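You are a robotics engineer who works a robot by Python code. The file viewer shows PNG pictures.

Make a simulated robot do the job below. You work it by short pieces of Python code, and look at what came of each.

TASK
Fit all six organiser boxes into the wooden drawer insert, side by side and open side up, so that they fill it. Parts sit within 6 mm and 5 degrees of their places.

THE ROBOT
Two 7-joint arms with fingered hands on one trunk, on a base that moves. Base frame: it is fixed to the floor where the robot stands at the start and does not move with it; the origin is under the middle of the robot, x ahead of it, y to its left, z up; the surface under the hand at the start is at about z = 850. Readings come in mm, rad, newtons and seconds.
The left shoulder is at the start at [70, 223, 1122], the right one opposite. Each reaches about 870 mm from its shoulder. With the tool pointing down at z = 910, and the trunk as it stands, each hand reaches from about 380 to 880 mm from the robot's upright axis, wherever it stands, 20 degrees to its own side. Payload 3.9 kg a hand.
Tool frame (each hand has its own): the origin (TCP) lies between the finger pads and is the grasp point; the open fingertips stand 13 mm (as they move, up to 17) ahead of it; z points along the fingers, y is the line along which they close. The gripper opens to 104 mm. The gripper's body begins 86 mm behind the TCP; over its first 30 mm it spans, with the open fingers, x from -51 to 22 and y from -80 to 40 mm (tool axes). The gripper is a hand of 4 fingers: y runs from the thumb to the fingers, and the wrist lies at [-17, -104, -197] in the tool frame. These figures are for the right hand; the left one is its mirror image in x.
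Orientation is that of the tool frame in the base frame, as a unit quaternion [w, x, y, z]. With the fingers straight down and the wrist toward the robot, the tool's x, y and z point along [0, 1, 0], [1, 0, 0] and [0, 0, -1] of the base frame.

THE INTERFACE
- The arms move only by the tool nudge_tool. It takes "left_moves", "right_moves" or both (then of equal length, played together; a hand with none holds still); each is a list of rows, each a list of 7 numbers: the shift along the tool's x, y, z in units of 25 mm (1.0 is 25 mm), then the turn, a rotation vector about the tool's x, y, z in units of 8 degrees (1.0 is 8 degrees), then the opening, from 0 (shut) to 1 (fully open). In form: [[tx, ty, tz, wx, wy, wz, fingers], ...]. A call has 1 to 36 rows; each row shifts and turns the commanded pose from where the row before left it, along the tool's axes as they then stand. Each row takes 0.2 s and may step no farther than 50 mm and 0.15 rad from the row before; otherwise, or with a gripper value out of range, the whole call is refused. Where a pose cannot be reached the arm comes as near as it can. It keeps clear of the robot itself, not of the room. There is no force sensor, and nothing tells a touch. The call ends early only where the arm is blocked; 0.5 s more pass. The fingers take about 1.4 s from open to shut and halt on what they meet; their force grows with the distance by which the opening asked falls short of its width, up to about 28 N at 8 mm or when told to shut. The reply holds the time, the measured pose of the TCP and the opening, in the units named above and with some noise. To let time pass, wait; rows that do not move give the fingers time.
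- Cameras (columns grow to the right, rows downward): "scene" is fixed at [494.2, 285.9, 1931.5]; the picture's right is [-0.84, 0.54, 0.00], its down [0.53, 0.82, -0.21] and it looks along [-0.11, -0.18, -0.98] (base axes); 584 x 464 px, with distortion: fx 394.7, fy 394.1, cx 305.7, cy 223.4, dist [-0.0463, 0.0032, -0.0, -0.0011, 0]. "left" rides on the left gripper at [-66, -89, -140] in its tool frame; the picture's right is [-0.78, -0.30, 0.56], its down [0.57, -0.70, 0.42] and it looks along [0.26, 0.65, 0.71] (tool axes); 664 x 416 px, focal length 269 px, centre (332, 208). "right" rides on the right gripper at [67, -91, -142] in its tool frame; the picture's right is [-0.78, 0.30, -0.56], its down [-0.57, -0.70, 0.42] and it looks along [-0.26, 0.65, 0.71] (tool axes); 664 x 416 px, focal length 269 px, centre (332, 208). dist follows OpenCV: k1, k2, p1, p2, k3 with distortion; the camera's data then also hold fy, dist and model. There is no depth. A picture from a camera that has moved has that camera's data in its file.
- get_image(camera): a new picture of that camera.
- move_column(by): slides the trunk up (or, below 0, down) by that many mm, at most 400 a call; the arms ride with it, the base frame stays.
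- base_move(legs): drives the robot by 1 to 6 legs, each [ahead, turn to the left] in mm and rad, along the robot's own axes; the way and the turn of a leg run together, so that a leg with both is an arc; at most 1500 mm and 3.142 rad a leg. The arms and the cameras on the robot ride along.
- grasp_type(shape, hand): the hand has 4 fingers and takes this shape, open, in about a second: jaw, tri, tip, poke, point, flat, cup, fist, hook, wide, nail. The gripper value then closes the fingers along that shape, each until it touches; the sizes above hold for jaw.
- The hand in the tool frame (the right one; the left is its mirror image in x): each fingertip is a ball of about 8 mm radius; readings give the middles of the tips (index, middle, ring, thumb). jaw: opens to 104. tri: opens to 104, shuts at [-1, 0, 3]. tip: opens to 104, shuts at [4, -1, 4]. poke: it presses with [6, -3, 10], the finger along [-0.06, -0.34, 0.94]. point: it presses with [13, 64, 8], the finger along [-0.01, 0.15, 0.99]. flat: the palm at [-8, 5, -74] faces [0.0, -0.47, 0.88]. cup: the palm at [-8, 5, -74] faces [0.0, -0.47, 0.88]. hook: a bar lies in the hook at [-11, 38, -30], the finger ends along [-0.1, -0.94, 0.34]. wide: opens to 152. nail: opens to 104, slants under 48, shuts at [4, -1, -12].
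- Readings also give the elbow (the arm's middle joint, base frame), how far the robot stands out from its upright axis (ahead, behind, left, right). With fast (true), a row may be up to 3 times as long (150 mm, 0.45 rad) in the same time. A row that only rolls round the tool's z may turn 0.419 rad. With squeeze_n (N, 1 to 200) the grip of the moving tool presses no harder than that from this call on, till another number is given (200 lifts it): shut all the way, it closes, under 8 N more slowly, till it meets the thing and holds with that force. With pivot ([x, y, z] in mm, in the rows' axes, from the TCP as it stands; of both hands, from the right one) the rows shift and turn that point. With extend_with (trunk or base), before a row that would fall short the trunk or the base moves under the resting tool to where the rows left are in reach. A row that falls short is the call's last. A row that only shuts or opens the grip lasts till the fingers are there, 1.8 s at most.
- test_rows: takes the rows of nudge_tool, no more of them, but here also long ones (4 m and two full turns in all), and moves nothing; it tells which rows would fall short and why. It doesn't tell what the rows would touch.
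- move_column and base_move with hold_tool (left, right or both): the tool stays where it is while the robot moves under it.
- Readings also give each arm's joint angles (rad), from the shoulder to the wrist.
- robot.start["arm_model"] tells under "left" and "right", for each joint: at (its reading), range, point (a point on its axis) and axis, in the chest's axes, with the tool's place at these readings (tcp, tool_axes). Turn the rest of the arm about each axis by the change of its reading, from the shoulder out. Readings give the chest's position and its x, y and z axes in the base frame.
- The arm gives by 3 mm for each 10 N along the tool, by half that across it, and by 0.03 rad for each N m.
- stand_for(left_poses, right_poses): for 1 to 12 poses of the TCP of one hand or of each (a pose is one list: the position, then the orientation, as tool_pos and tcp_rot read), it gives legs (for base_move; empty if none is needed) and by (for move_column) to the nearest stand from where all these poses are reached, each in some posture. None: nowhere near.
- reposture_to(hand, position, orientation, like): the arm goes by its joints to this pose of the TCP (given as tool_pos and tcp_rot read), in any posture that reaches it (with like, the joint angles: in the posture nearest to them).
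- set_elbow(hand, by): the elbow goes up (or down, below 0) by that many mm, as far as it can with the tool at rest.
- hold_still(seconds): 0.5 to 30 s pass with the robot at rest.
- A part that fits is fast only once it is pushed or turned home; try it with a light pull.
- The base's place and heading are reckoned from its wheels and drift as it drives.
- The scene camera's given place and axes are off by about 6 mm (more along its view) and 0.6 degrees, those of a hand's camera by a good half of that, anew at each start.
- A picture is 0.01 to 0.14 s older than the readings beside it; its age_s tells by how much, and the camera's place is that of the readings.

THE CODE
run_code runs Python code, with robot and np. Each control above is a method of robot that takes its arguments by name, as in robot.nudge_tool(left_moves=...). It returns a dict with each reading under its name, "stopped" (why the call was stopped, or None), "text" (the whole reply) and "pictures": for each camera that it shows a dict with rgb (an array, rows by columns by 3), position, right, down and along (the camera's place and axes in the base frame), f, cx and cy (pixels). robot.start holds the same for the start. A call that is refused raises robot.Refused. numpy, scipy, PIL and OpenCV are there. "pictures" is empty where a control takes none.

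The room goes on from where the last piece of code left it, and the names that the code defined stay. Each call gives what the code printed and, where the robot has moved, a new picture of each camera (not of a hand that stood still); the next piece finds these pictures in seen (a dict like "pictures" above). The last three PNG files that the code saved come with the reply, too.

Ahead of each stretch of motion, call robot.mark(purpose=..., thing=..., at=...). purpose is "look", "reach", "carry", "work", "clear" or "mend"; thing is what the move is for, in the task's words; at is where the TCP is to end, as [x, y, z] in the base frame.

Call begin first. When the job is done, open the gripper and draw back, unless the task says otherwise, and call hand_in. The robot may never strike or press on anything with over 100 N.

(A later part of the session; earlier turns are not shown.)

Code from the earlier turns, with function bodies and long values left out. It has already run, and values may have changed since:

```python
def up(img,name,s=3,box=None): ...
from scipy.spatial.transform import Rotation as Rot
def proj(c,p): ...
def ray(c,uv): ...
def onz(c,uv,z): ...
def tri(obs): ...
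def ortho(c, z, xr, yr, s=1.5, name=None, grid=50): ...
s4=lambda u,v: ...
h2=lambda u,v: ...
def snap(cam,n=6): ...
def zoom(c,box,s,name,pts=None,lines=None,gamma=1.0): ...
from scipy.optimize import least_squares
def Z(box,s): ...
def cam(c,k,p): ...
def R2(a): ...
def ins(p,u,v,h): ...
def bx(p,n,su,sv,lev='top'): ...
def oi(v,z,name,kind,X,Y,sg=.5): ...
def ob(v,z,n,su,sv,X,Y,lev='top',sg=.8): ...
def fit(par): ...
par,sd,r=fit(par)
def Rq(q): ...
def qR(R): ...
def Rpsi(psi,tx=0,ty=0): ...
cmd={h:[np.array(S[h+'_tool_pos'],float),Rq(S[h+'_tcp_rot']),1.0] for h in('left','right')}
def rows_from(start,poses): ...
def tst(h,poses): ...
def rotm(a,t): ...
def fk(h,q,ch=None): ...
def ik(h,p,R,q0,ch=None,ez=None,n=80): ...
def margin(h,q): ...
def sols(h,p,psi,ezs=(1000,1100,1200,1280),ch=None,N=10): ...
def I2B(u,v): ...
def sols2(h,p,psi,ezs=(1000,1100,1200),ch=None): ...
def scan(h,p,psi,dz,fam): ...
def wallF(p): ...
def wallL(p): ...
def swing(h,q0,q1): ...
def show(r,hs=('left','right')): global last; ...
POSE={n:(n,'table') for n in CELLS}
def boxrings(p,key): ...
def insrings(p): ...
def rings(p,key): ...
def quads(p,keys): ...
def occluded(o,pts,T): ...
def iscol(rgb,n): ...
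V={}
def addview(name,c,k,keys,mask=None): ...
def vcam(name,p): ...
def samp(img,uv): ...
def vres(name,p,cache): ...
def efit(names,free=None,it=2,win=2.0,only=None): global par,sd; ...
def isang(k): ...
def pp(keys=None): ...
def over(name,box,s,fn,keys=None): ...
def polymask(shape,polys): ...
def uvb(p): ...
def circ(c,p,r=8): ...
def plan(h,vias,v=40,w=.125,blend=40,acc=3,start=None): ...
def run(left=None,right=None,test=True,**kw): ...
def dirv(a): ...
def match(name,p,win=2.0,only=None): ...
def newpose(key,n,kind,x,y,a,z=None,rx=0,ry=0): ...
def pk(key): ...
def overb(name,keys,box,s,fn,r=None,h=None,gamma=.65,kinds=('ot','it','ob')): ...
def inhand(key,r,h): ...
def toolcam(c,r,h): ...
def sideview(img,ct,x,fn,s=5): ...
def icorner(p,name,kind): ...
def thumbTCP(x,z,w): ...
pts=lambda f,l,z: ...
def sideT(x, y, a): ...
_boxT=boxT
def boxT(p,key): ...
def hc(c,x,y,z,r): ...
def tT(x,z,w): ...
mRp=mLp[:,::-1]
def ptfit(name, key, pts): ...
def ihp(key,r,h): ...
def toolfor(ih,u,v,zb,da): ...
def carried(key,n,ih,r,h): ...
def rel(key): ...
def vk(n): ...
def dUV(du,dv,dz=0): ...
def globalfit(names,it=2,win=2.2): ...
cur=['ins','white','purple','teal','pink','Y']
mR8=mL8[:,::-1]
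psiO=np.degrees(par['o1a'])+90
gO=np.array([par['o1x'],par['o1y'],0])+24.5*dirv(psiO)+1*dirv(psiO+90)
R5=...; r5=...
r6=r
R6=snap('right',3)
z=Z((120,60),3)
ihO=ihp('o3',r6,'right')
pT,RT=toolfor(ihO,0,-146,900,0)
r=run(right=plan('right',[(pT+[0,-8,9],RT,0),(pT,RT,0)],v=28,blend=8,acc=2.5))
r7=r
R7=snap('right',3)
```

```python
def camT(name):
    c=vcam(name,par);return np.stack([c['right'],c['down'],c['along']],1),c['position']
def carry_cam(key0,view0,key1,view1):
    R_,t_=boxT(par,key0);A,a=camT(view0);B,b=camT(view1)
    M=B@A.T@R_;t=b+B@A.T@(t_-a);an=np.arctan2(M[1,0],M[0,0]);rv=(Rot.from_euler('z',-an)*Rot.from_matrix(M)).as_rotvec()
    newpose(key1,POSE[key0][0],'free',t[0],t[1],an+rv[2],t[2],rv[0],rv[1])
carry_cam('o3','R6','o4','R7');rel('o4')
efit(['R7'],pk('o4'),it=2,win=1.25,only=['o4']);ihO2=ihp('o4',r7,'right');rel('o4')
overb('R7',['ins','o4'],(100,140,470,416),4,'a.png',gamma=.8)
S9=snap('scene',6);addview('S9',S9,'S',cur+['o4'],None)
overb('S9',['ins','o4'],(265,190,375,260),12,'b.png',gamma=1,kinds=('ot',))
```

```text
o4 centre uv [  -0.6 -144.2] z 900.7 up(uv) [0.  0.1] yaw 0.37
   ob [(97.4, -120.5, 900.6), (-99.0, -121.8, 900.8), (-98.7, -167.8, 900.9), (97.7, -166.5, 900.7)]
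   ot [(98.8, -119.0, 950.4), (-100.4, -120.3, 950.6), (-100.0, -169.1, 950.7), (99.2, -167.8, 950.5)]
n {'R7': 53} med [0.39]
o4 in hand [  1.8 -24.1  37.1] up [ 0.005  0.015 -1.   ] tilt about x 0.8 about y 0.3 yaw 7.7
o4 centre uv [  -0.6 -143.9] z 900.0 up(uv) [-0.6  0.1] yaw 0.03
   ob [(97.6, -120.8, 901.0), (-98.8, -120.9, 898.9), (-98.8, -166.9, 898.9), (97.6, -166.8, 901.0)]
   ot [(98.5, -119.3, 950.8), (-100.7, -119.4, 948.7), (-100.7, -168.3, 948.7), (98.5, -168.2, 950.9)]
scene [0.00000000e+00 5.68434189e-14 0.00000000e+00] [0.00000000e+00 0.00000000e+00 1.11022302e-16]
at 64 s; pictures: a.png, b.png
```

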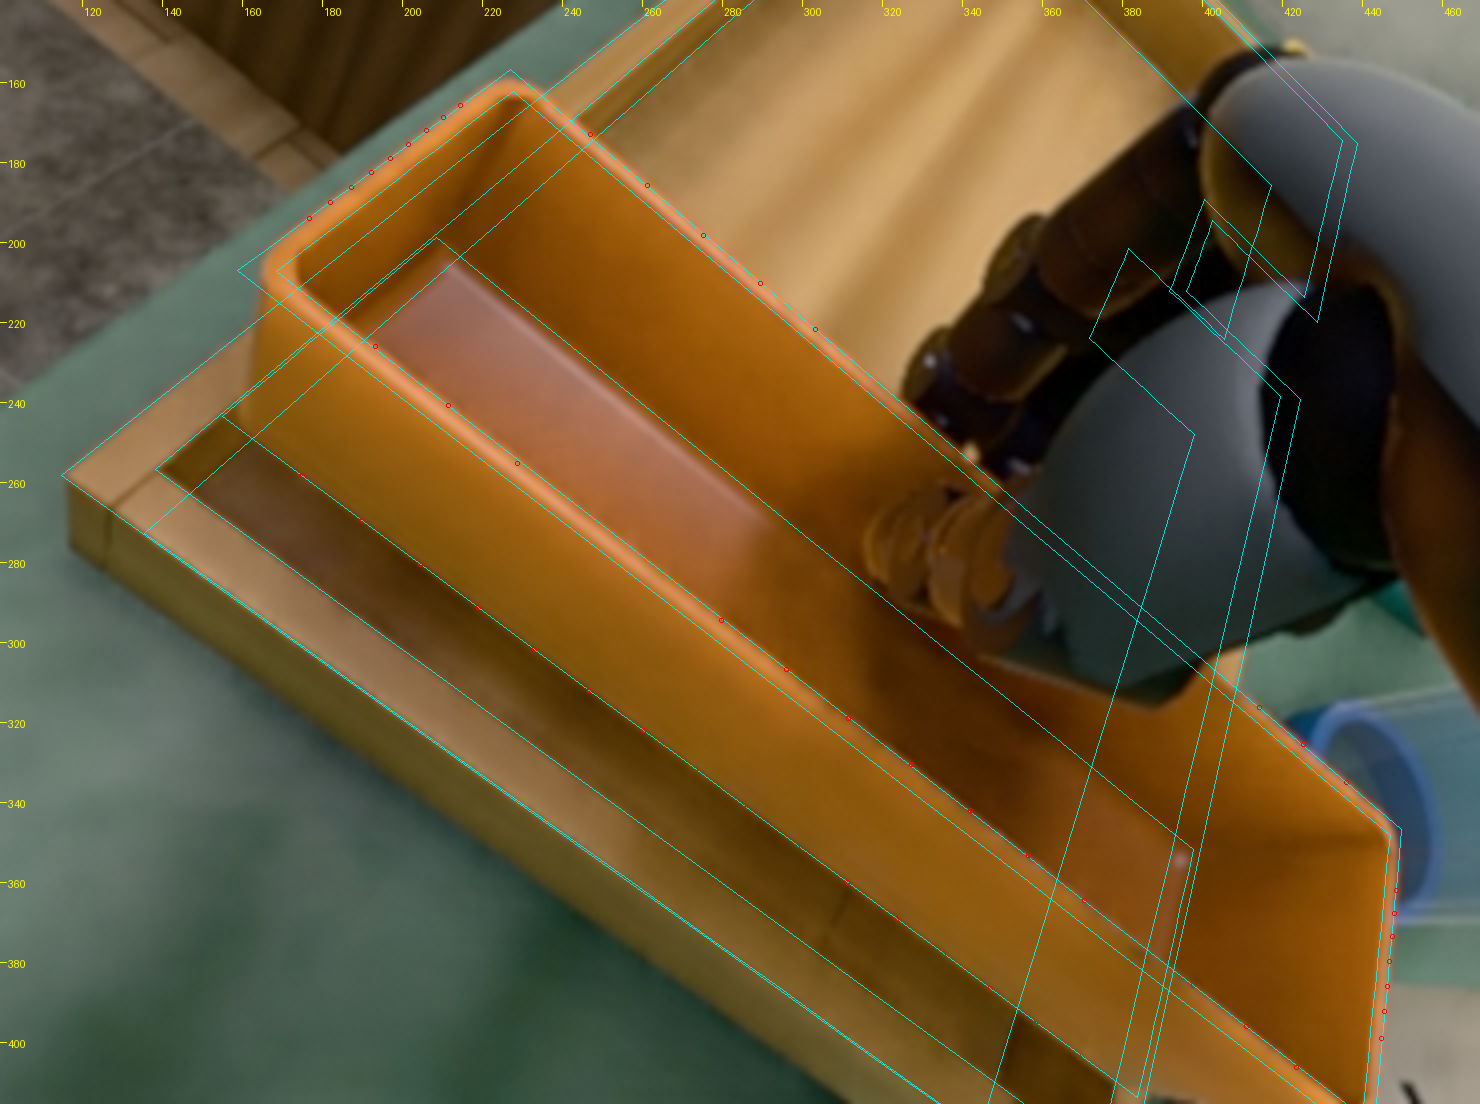

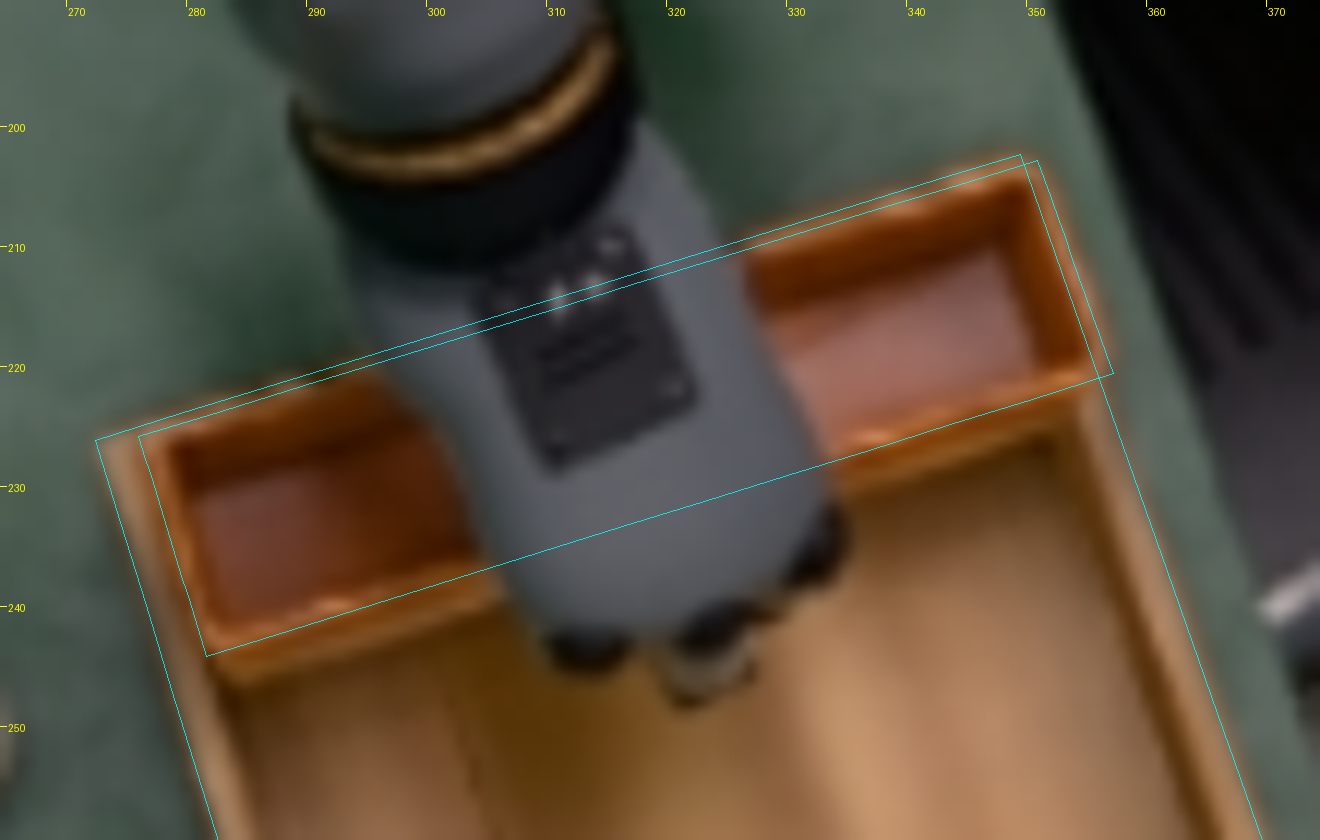

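```python
p0,R0_,_=cmd['right']
r=run(right=plan('right',[(p0+dUV(.6,-1,-5),R0_,0),(p0+dUV(.6,-2,-24),R0_,0)],v=9,blend=2,acc=1.5));r8=r
R8=snap('right',3)
addview('R8',R8,'R',cur+['o5'],mRp|mR8);carry_cam('o4','R7','o5','R8')
efit(['R8'],vk('R8'),it=2,win=2.5,only=['ins']);carry_cam('o4','R7','o5','R8');rel('o5')
overb('R8',['ins','o5'],(100,120,470,416),3,'a.png',gamma=.8)
```

```text
stopped None t 65.0 chest [0.8, -0.1, 1255.8]
right [363.6 141.2 912.3] err [-1.3  1.6 -1.7] [ 0.18 -0.07  0.42] grip 0.2 q [0.597, 0.4, -1.131, 2.072, 0.7, -1.183, 0.042] elbow [256.2, -293.3, 1036.1]
tips [[7.3, 7.3, 2.4], [-10.9, 3.5, 3.6], [-30.4, -4.7, -63.9], [0.4, -7.9, 2.3]]
right [0. 0. 0.] [0.00000000e+00 0.00000000e+00 1.11022302e-16]
n {'R8': 86} med [0.44]
o5 centre uv [  -0.8 -144.6] z 874.5 up(uv) [-0.7 -0.1] yaw 0.05
   ob [(97.3, -121.5, 875.7), (-99.0, -121.7, 873.3), (-99.0, -167.7, 873.2), (97.4, -167.5, 875.6)]
   ot [(98.1, -120.3, 925.6), (-101.1, -120.4, 923.1), (-101.0, -169.3, 923.0), (98.2, -169.1, 925.4)]
at 65 s; pictures: scene, right, a.png
```

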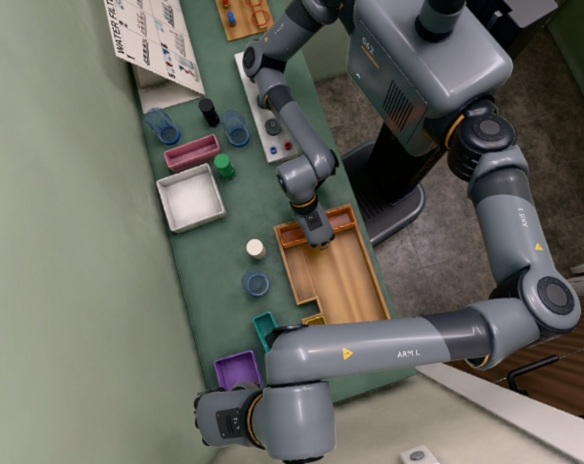

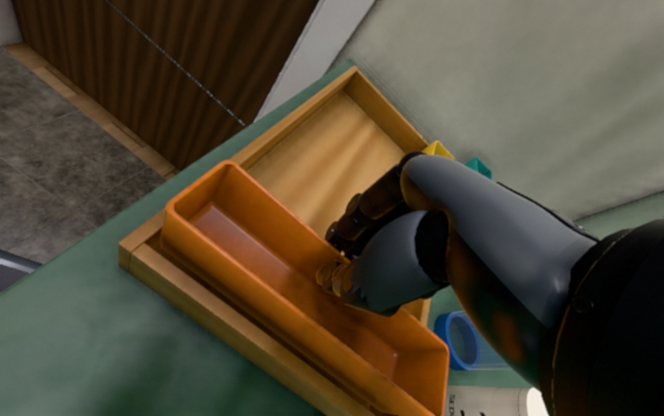

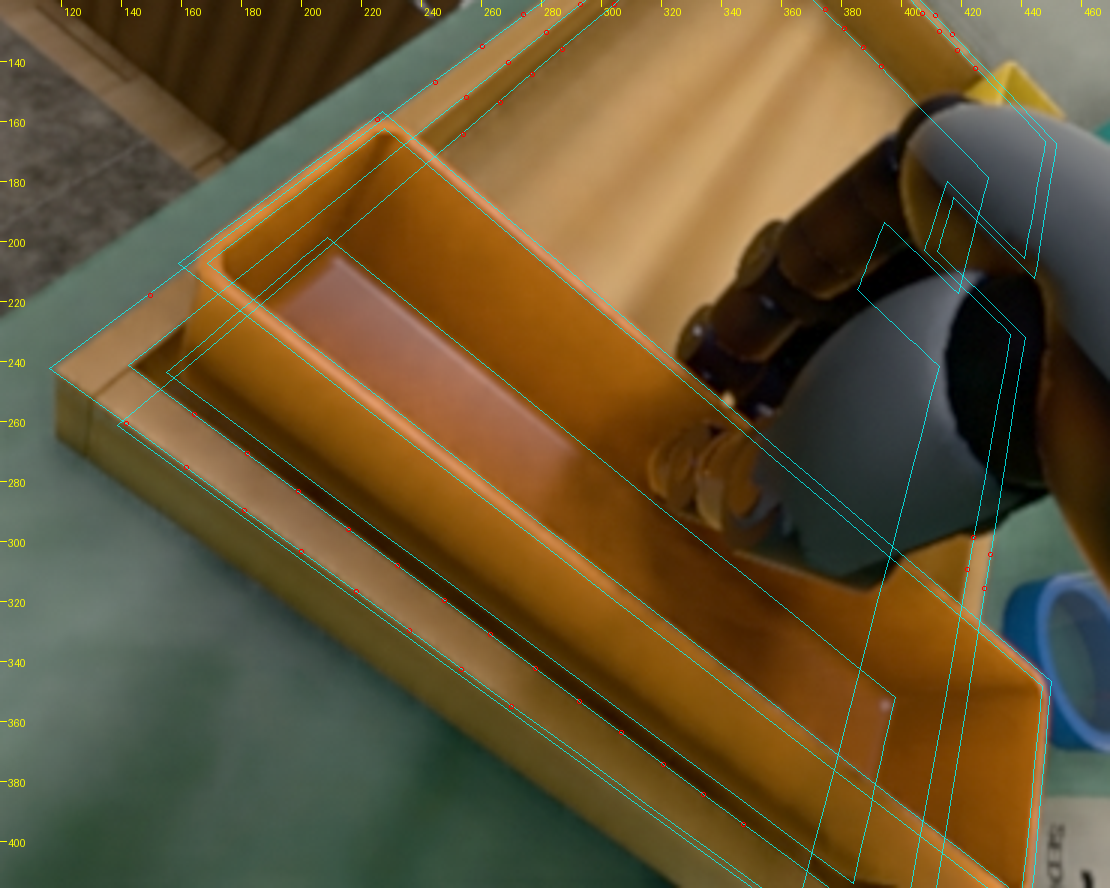

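```python
p0,R0_,_=cmd['right']
pe=p0+dUV(.8,-7.8,-20.5)
pl=plan('right',[(p0+dUV(.6,-4,-16),R0_,0),(p0+dUV(.8,-7.8,-18.5),R0_,0),(pe,R0_,0)],v=7,blend=2,acc=1.5)
r=run(right=pl);r9=r
R9=snap('right',2)
addview('R9',R9,'R',cur+['o6'],mRp|mR8);carry_cam('o4','R7','o6','R9')
efit(['R9'],vk('R9'),it=2,win=2.5,only=['ins']);carry_cam('o4','R7','o6','R9');rel('o6')
overb('R9',['ins','o6'],(100,120,470,416),3,'a.png',gamma=.8)
robot.mark(purpose='clear',thing='orange organiser box',at=list(pe+[0,0,45]))
r=run(right=[(pe,R0_,.2)])
```

```text
stopped None t 66.1 chest [1.4, 0.6, 1256.0]
right [362.5 135.4 894.9] err [-1.2  3.5  1.4] [ 0.18 -0.19  0.42] grip 0.2 q [0.565, 0.424, -1.148, 2.061, 0.682, -1.14, 0.017] elbow [248.0, -298.5, 1033.6]
tips [[7.3, 7.3, 2.4], [-11.4, 4.9, 3.4], [-30.4, -4.7, -63.9], [0.4, -7.9, 2.3]]
right [0. 0. 0.] [0. 0. 0.]
n {'R9': 68} med [0.45]
o6 centre uv [  -0.4 -152.2] z 855.5 up(uv) [-0.8 -0.4] yaw 0.06
   ob [(97.7, -129.1, 857.1), (-98.6, -129.3, 854.2), (-98.6, -175.3, 853.9), (97.8, -175.1, 856.8)]
   ot [(98.4, -128.0, 907.0), (-100.8, -128.2, 904.0), (-100.7, -177.0, 903.7), (98.5, -176.8, 906.6)]
stopped None t 67.7 chest [0.6, -0.1, 1255.7]
right [362.3 131.7 891.6] err [-1.4 -0.2 -1.9] [-0.03  0.17 -0.15] grip 23.1 q [0.562, 0.424, -1.15, 2.059, 0.679, -1.147, 0.026] elbow [244.3, -301.5, 1030.0]
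tips [[7.8, 18.0, 3.9], [-11.0, 17.8, 4.5], [-29.3, -6.1, -54.4], [0.0, -19.3, 1.8]]
at 68 s; pictures: scene, right, a.png
```

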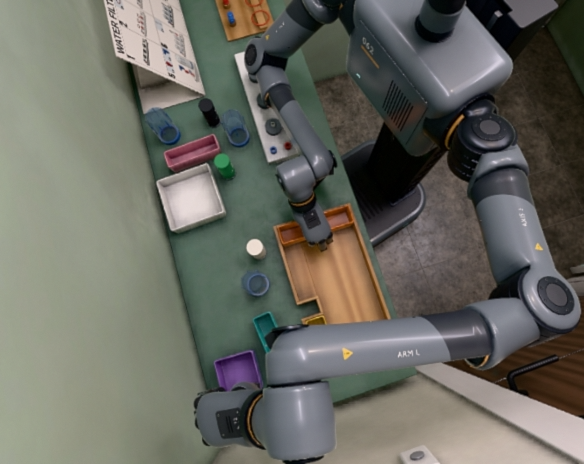

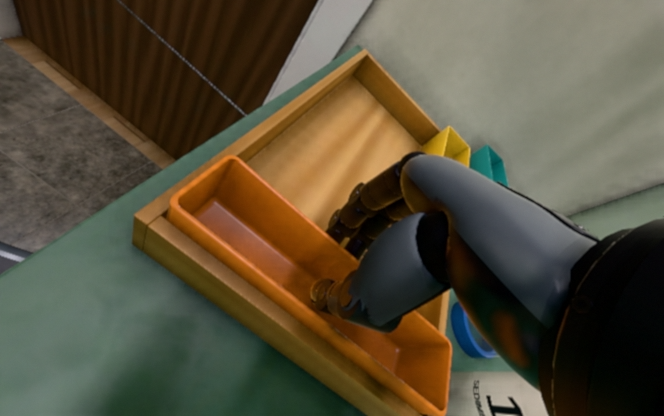

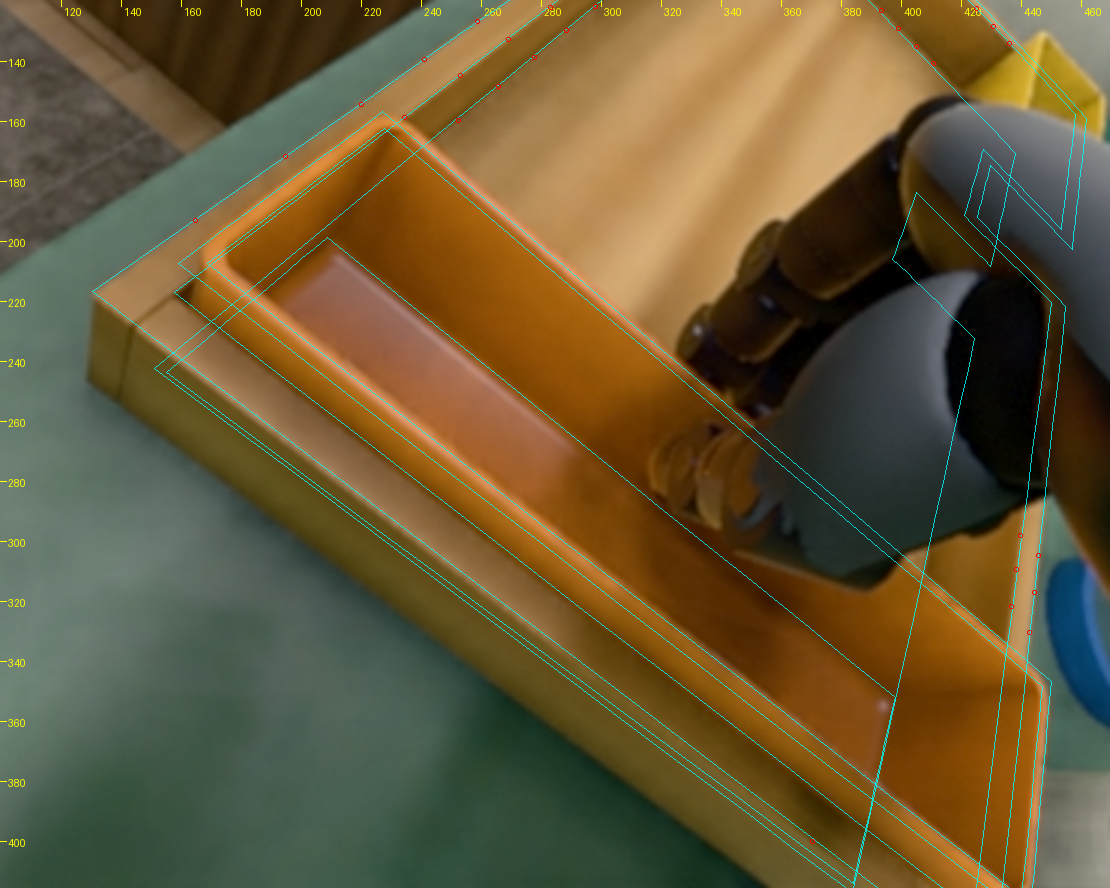

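```python
wa=np.degrees(par['whitea']);psiW=wa+90+7
gW=np.array([par['whitex'],par['whitey'],0])+73.2*dirv(wa+90)-2*dirv(wa);gW[2]=884
robot.mark(purpose='reach',thing='white organiser box',at=list(gW))
p0,R0_,_=cmd['right']
pl=plan('right',[(p0+dUV(0,3,45),R0_,.2),((480,40,985),76,.26),(gW+[-3,2,85],psiW,.26),(gW+[0,0,42],psiW,.26)],v=38,blend=28,acc=3)
r=run(right=pl);r10=r
R10=snap('right',3);S10=snap('scene',5)
newpose('O','orange','insert',*I2B(0,-151.5),par['ia'])
cur=['ins','white','purple','teal','pink','Y','O']
addview('R10',R10,'R',cur,mR8)
efit(['R10'],vk('R10'),it=2,win=3,only=['ins','white','teal','purple']);pp(vk('R10'))
overb('R10',cur,(0,0,500,416),3,'a.png',r10,'right',gamma=.8,kinds=('ot',))
```

```text
stopped None t 71.3 chest [0.7, 0.0, 1255.8]
right [615.7 -66.  925. ] err [ 0.7  0.1 -1. ] [-0.23  0.01  0.06] grip 27.7 q [0.82, 0.578, -0.684, 1.414, 1.403, -1.279, -0.819] elbow [309.5, -330.1, 1111.6]
tips [[9.5, 20.5, 3.6], [-11.7, 20.7, 4.3], [-29.3, -6.1, -54.4], [0.7, -22.7, 1.9]]
right [0. 0. 0.] [0. 0. 0.]
scene [0. 0. 0.] [0. 0. 0.]
n {'R10': 103} med [0.39]
R10_0 0.77±0.19 | R10_1 -0.58±0.17 | R10_2 0.51±0.21 | R10_3 0.02±0.03 | R10_4 0.08±0.05 | R10_5 0.00±0.04
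at 71 s; pictures: scene, right, a.png
```

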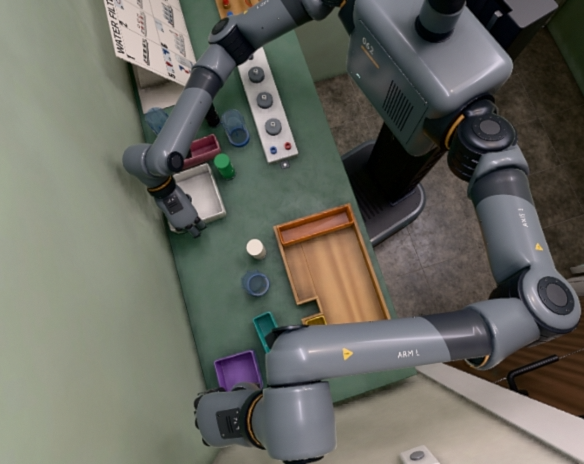

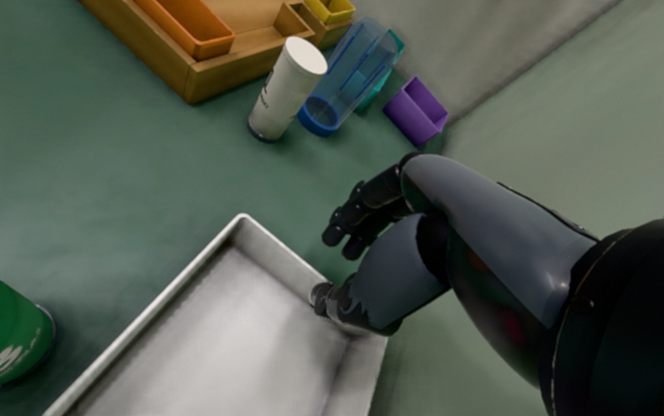

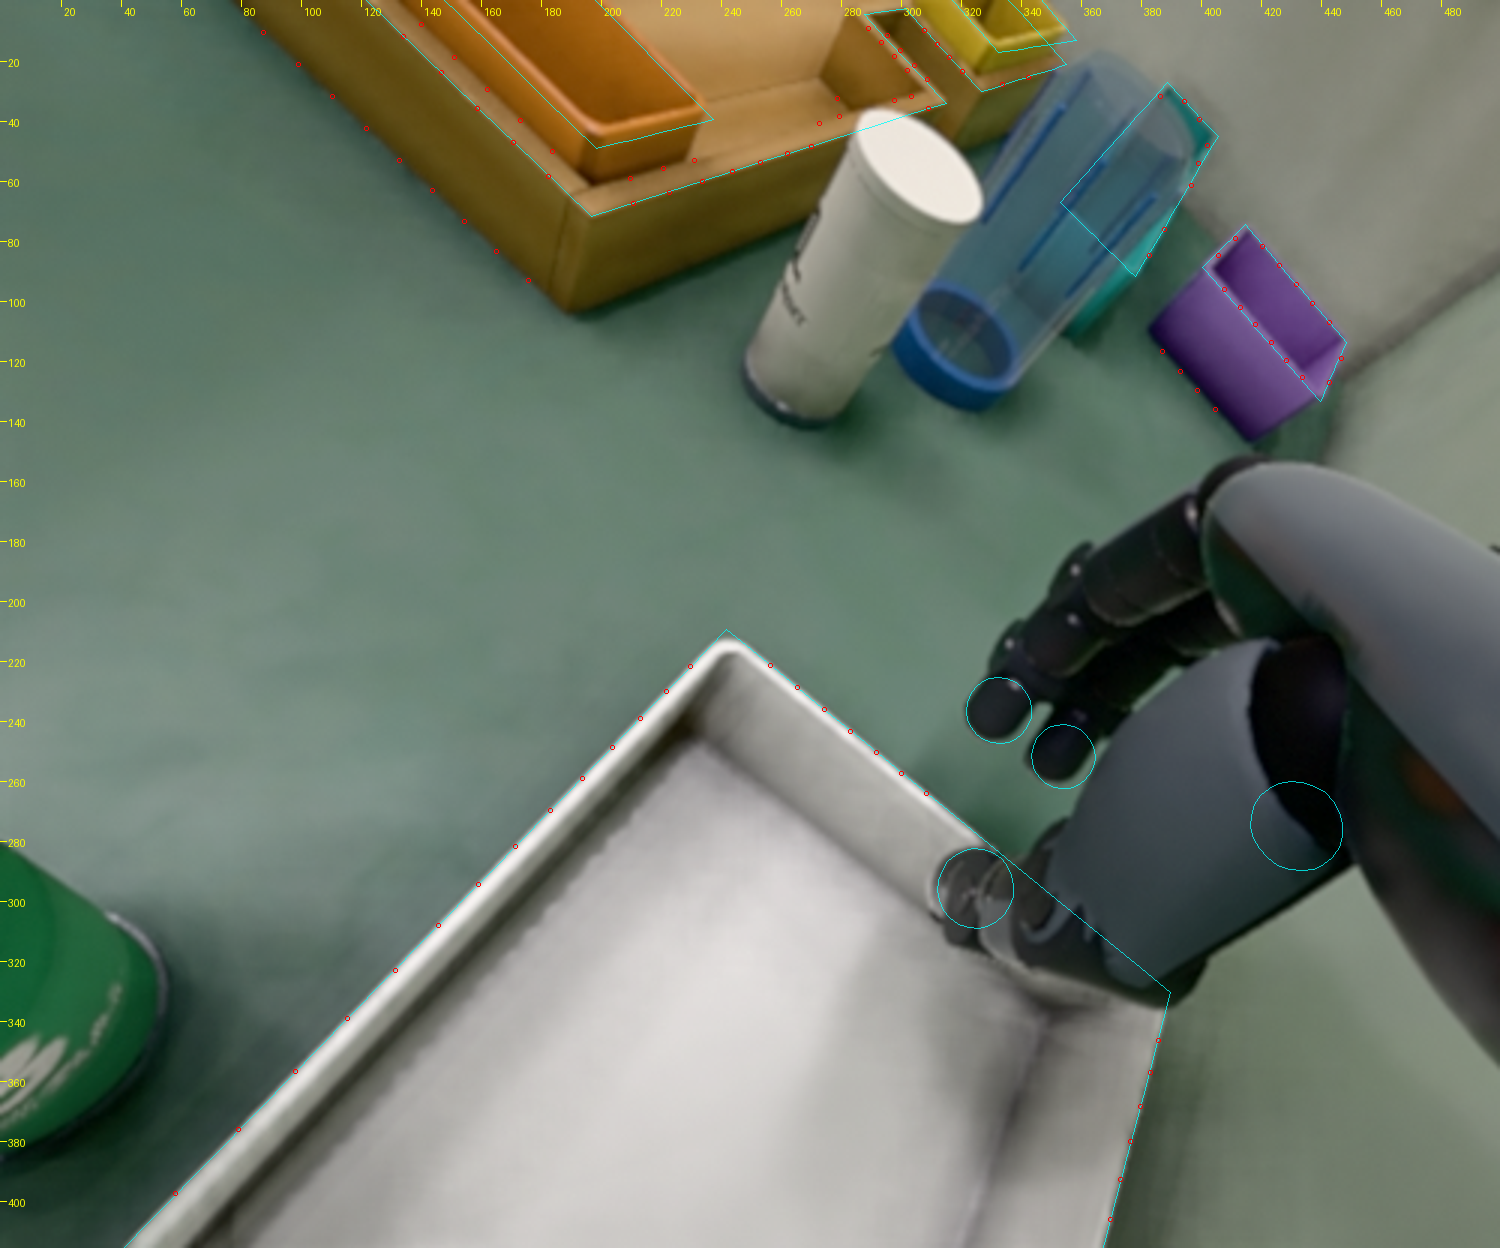

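```python
V['R10']['crowd']=['O','Y']
addview('S10',S10,'S',cur,polymask((464,584),[[(268,326),(390,316),(520,290),(580,290),(580,464),(190,464),(190,380),(268,370)],[(120,140),(200,30),(330,0),(330,30),(225,80),(190,160),(210,240),(185,245)]]));V['S10']['crowd']=['O','Y']
overb('R10',['ins','O','Y'],(70,0,370,110),5,'a.png',gamma=.7,kinds=('ot','it'))
overb('S10',['ins','O','Y'],(265,195,400,335),9,'b.png',gamma=1,kinds=('ot',))
zoom(R10,(70,0,370,110),5,'c.png',gamma=.7)
```

```text
at 71 s; pictures: a.png, b.png, c.png
```

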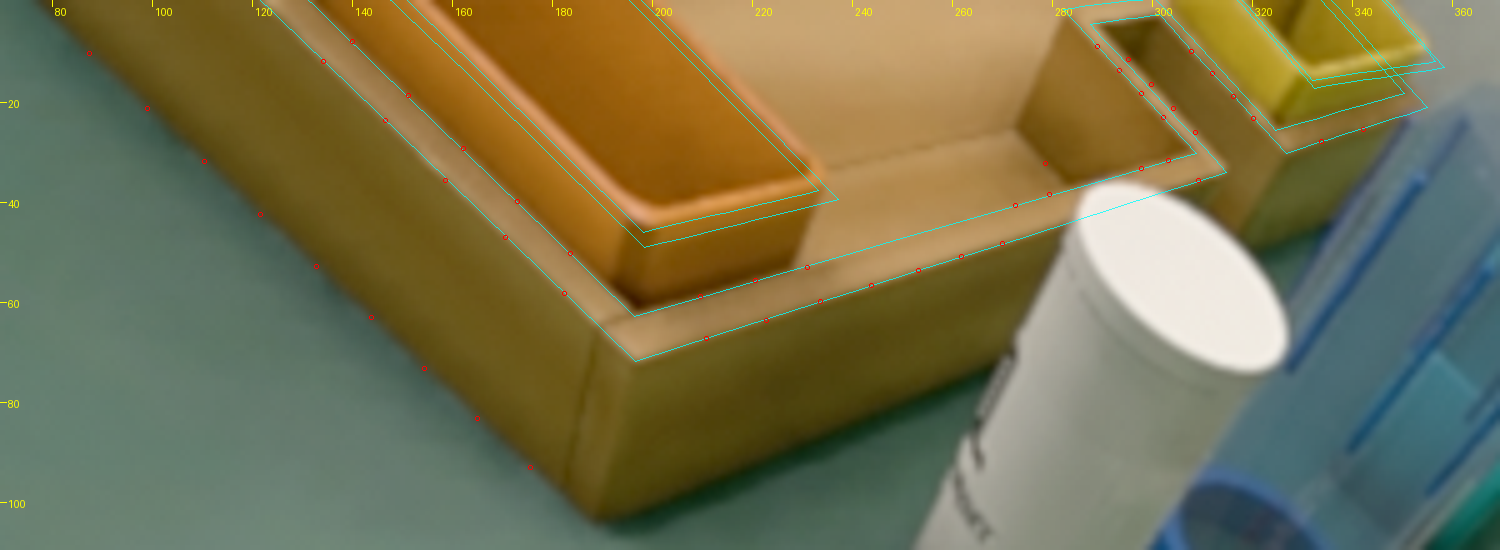

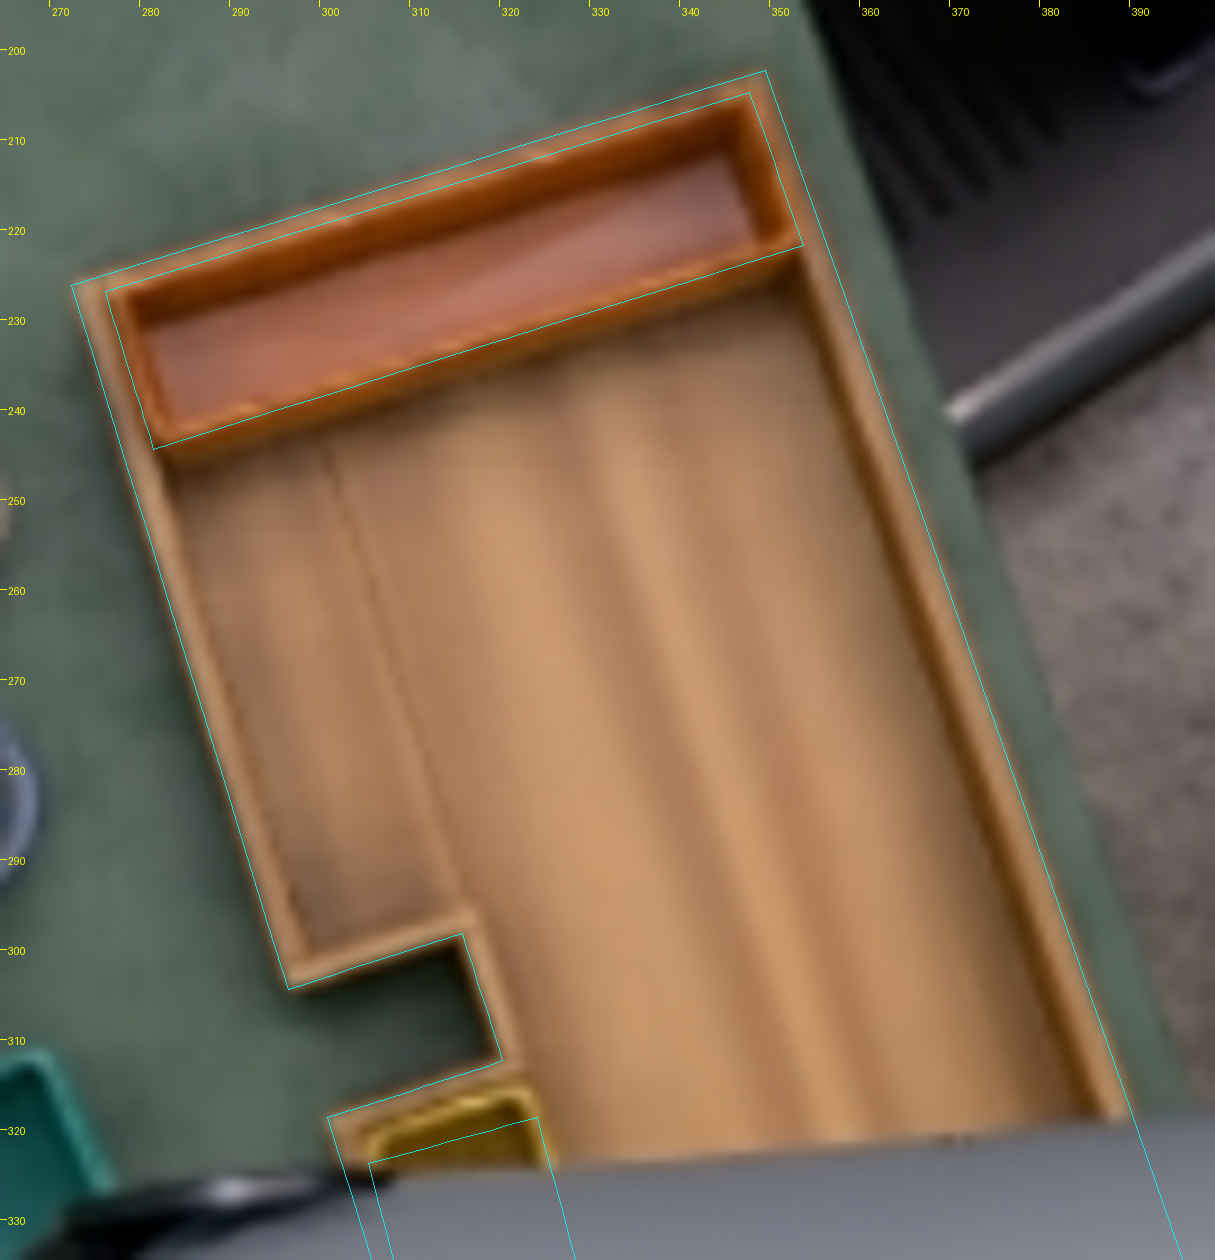

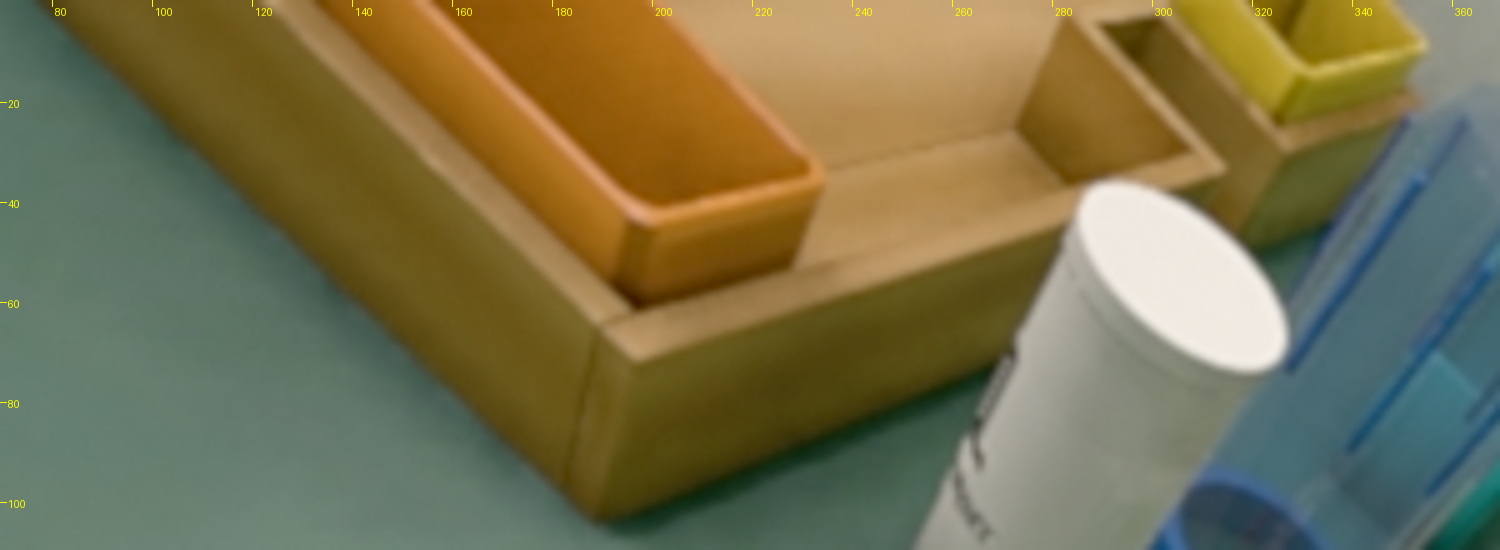

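```python
par['hs']=5.5
def boxT(p,key):
    n,kind=POSE[key]
    if kind=='side': return sideT(p[key+'x'],p[key+'y'],np.degrees(p[key+'a']))
    R_,t_=_boxT(p,key)
    if kind=='insert': t_[2]=p['z0']+p['hs']
    return R_,t_
newpose('Y','yellow','insert',*I2B(76.0,125.3),par['ia']+np.pi/2)
r=run(right=plan('right',[(gW,psiW,.26)],v=15,acc=1.5))
assert r['stopped'] is None and abs(r['right_tool_pos'][2]-884)<4
r=run(right=[(gW,Rpsi(psiW),0.)],squeeze_n=200)
robot.mark(purpose='carry',thing='white organiser box',at=list(np.r_[I2B(24,24),890]))
r=run(right=plan('right',[(gW+[0,0,10],psiW,0),(gW+12*dirv(wa+90)+[0,0,34],psiW,0)],v=10,blend=5,acc=2));r11=r
R11=snap('right',3);S11=snap('scene',4)
oth=['ins','purple','teal','pink','Y','O']
newpose('w1','white','free',par['whitex']+2.5,par['whitey']+12,par['whitea'],par['z0']+34)
addview('R11',R11,'R',oth+['w1'],mRp|mR8)
overb('R11',['w1'],(0,100,500,416),3,'a.png',r11,'right',gamma=.9)
zoom(S11,(130,110,300,280),6,'b.png')
```

```text
stopped None t 72.6 chest [0.7, -0.1, 1255.8]
right [615.2 -67.  883.2] err [ 0.2 -0.9 -0.8] [-0.23  0.01  0.06] grip 27.7 q [0.791, 0.536, -0.712, 1.339, 1.381, -1.223, -0.885] elbow [305.5, -324.3, 1099.0]
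tips [[9.5, 20.5, 3.6], [-11.7, 20.7, 4.3], [-29.3, -6.1, -54.4], [0.7, -22.7, 1.9]]
stopped None t 74.3 chest [0.8, -0.2, 1255.8]
right [614.7 -65.8 883.3] err [-0.3  0.3 -0.7] [-0.23  0.01  0.06] grip 0.2 q [0.791, 0.536, -0.712, 1.337, 1.381, -1.222, -0.887] elbow [303.9, -321.8, 1097.1]
tips [[6.4, 6.1, 3.7], [-10.9, 3.3, 2.9], [-29.7, -7.1, -55.4], [0.2, -10.0, 2.0]]
stopped None t 75.6 chest [0.7, 0.0, 1255.8]
right [618.1 -54.7 916.5] err [ 0.6 -0.3 -1.5] [-0.11  0.    0.06] grip 0.2 q [0.827, 0.543, -0.695, 1.382, 1.384, -1.264, -0.822] elbow [310.7, -320.1, 1107.3]
tips [[6.9, 4.0, 4.5], [-10.9, 3.3, 2.9], [-30.0, -5.2, -64.1], [0.2, -10.0, 2.0]]
right [0. 0. 0.] [0.00000000e+00 0.00000000e+00 1.11022302e-16]
scene [0. 0. 0.] [0. 0. 0.]
at 76 s; pictures: scene, right, a.png, b.png
```

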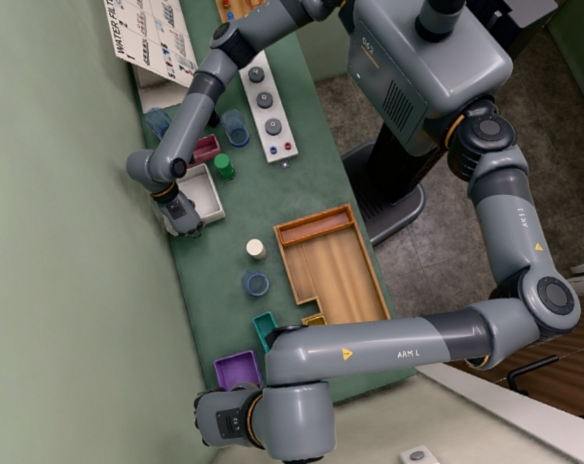

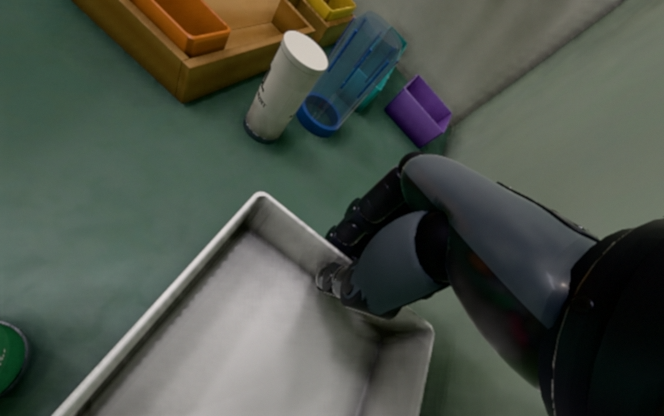

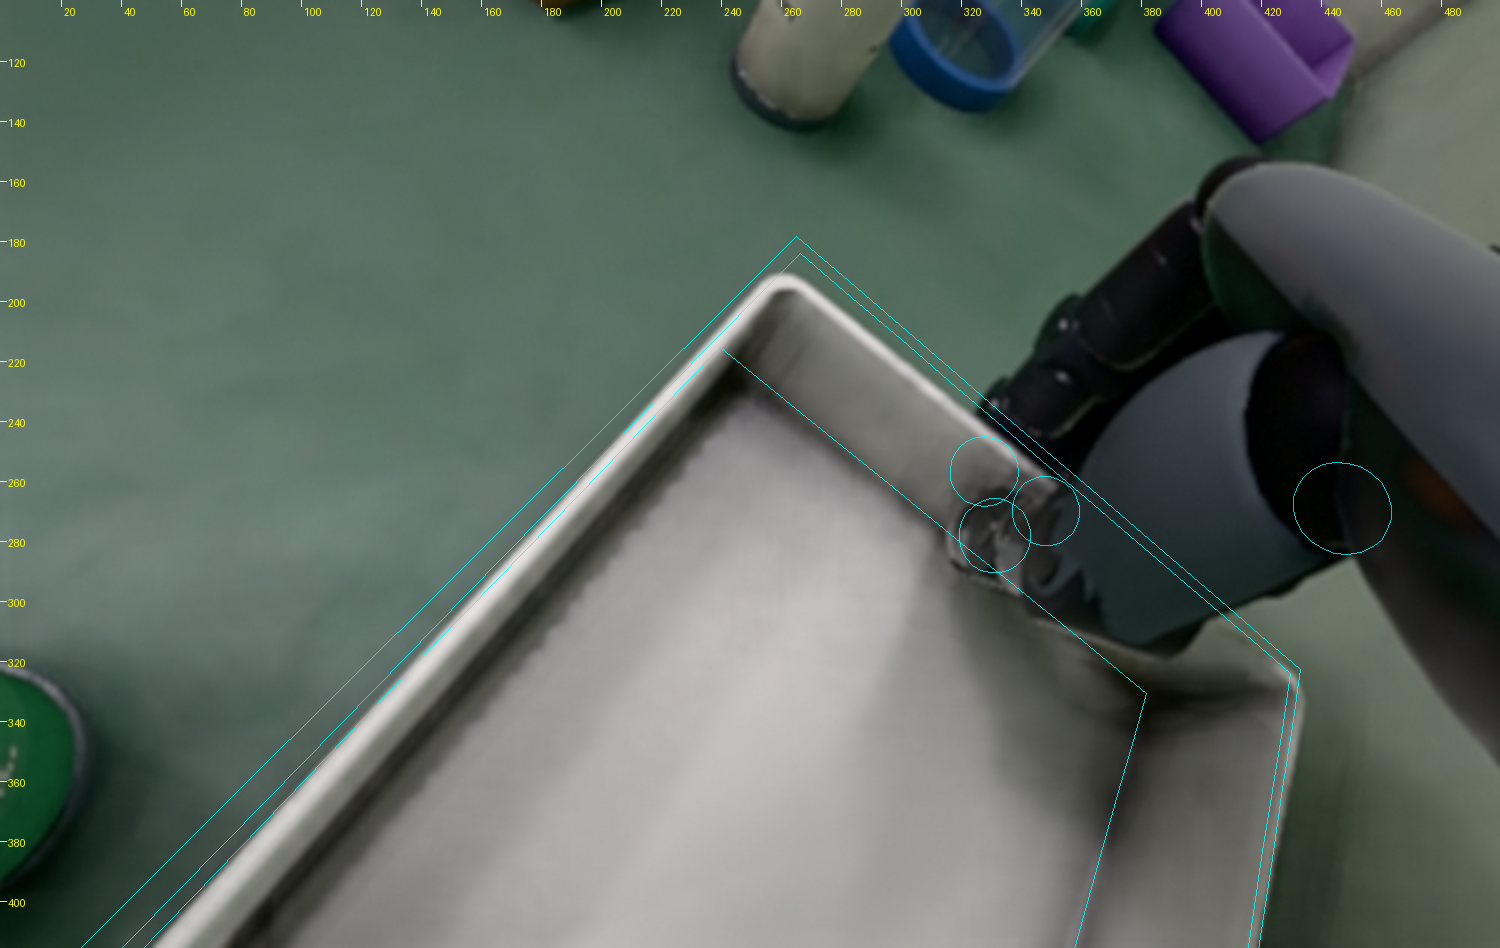

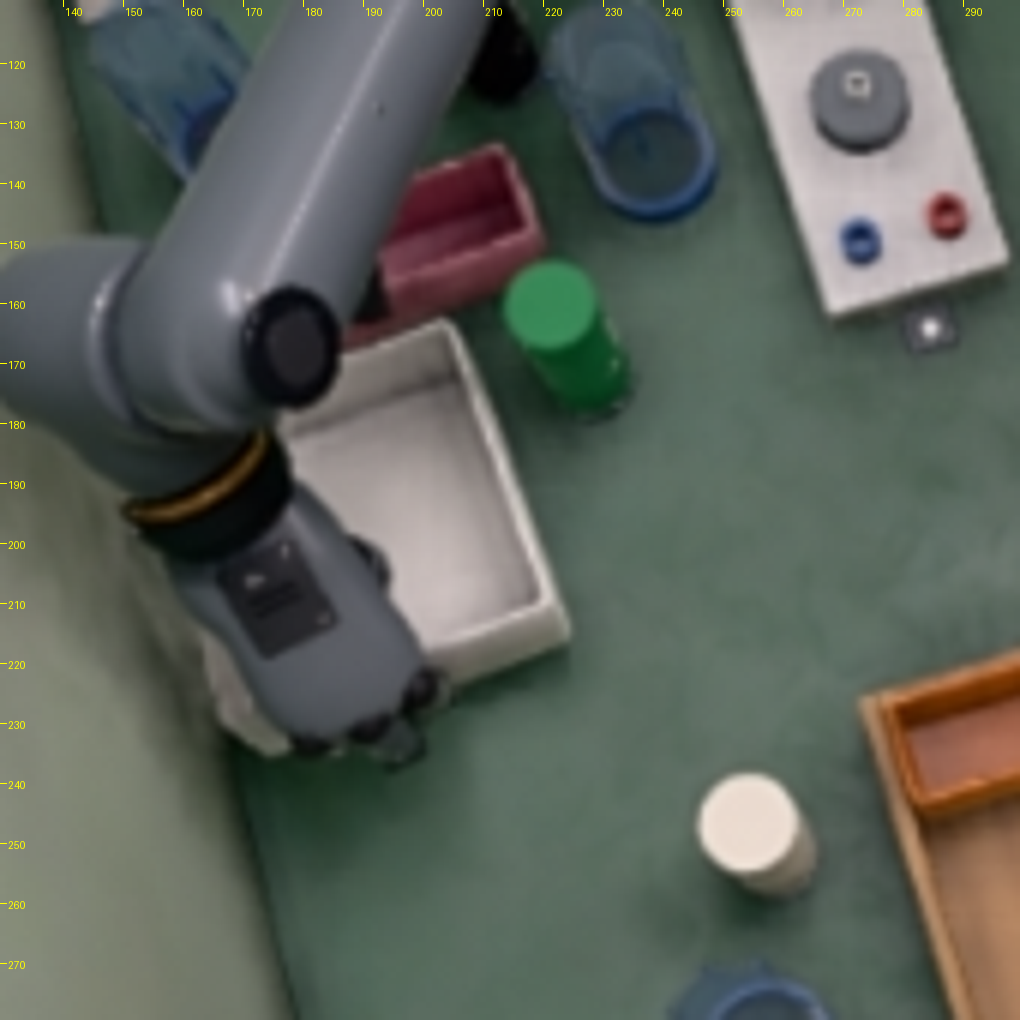

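```python
def ptfitm(key,obs):
    ks=pk(key);cs={n:vcam(n,par) for n,_ in obs}
    def res(x):
        p=dict(par);p.update(zip(ks,x));rr=boxrings(p,key);o=[]
        for n,pts in obs:
            c=cs[n]
            for i,kd,uv in pts:
                if isinstance(i,tuple):
                    a,b=proj(c,[rr[kd][i[0]],rr[kd][i[1]]]);t=(b-a)/np.linalg.norm(b-a);o.append(t[0]*(uv[1]-a[1])-t[1]*(uv[0]-a[0]))
                else: o+=list(proj(c,rr[kd][i])[0]-uv)
        return np.r_[o,[(p[k]-par[k])/(.5 if isang(k) else 40) for k in ks]]
    s=least_squares(res,[par[k] for k in ks],x_scale='jac');par.update(zip(ks,s.x));print('ptfit',s.fun[:-len(ks)].round(1))
addview('S11',S11,'S',oth+['w1'],polymask((464,584),[[(120,140),(200,30),(330,0),(330,30),(225,80),(188,170),(182,186),(197,202),(207,228),(198,240),(160,240)]]))
efit(['R11'],vk('R11'),it=2,win=3,only=['ins','purple'])
z=Z((0,100),3);zs=Z((130,110),6)
ptfitm('w1',[('R11',[((0,1),'ot',z(830,293)),((0,1),'ot',z(960,398)),((0,1),'ot',z(1260,650)),((1,2),'ot',z(720,325)),((1,2),'ot',z(440,630)),((1,2),'ot',z(185,910)),((3,0),'ot',z(1301,740)),((3,0),'ot',z(1273,920))]),
 ('S11',[((1,2),'mid',zs(470,390)),((1,2),'mid',zs(535,570)),((2,3),'mid',zs(420,330)),((2,3),'mid',zs(350,353)),((0,1),'mid',zs(500,618)),((0,1),'mid',zs(445,636)),((0,1),'ob',zs(540,650)),((0,1),'ob',zs(470,678))])])
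efit(['R11','S11'],pk('w1'),it=2,win=1.5,only=['w1']);ihW=ihp('w1',r11,'right');rel('w1')
overb('R11',['w1'],(0,100,500,416),3,'a.png',r11,'right',gamma=.9)
overb('S11',['w1'],(140,140,250,250),8,'b.png',gamma=1)
```

```text
n {'R11': 64} med [0.5]
ptfit [ 0.1  0.5 -1.2  0.7  0.3 -0.5 -0.7  1.2  0.1  0.2 -1.1 -0.5  0.  -0.5
  0.4  0.5]
n {'R11': 22, 'S11': 5} med [0.11, 0.16]
w1 in hand [  3.9 -72.7  38.4] up [ 0.028 -0.093 -0.995] tilt about x -5.3 about y 1.6 yaw 5.6
w1 centre uv [ 302.4 -317.6] z 878.2 up(uv) [-0.7 -5.4] yaw 4.55
   ob [(369.4, -239.3, 886.4), (223.6, -250.9, 883.6), (235.5, -396.0, 870.0), (381.2, -384.4, 872.8)]
   ot [(370.1, -242.5, 936.2), (221.5, -254.3, 933.3), (233.6, -402.2, 919.4), (382.2, -390.4, 922.2)]
at 76 s; pictures: a.png, b.png
```

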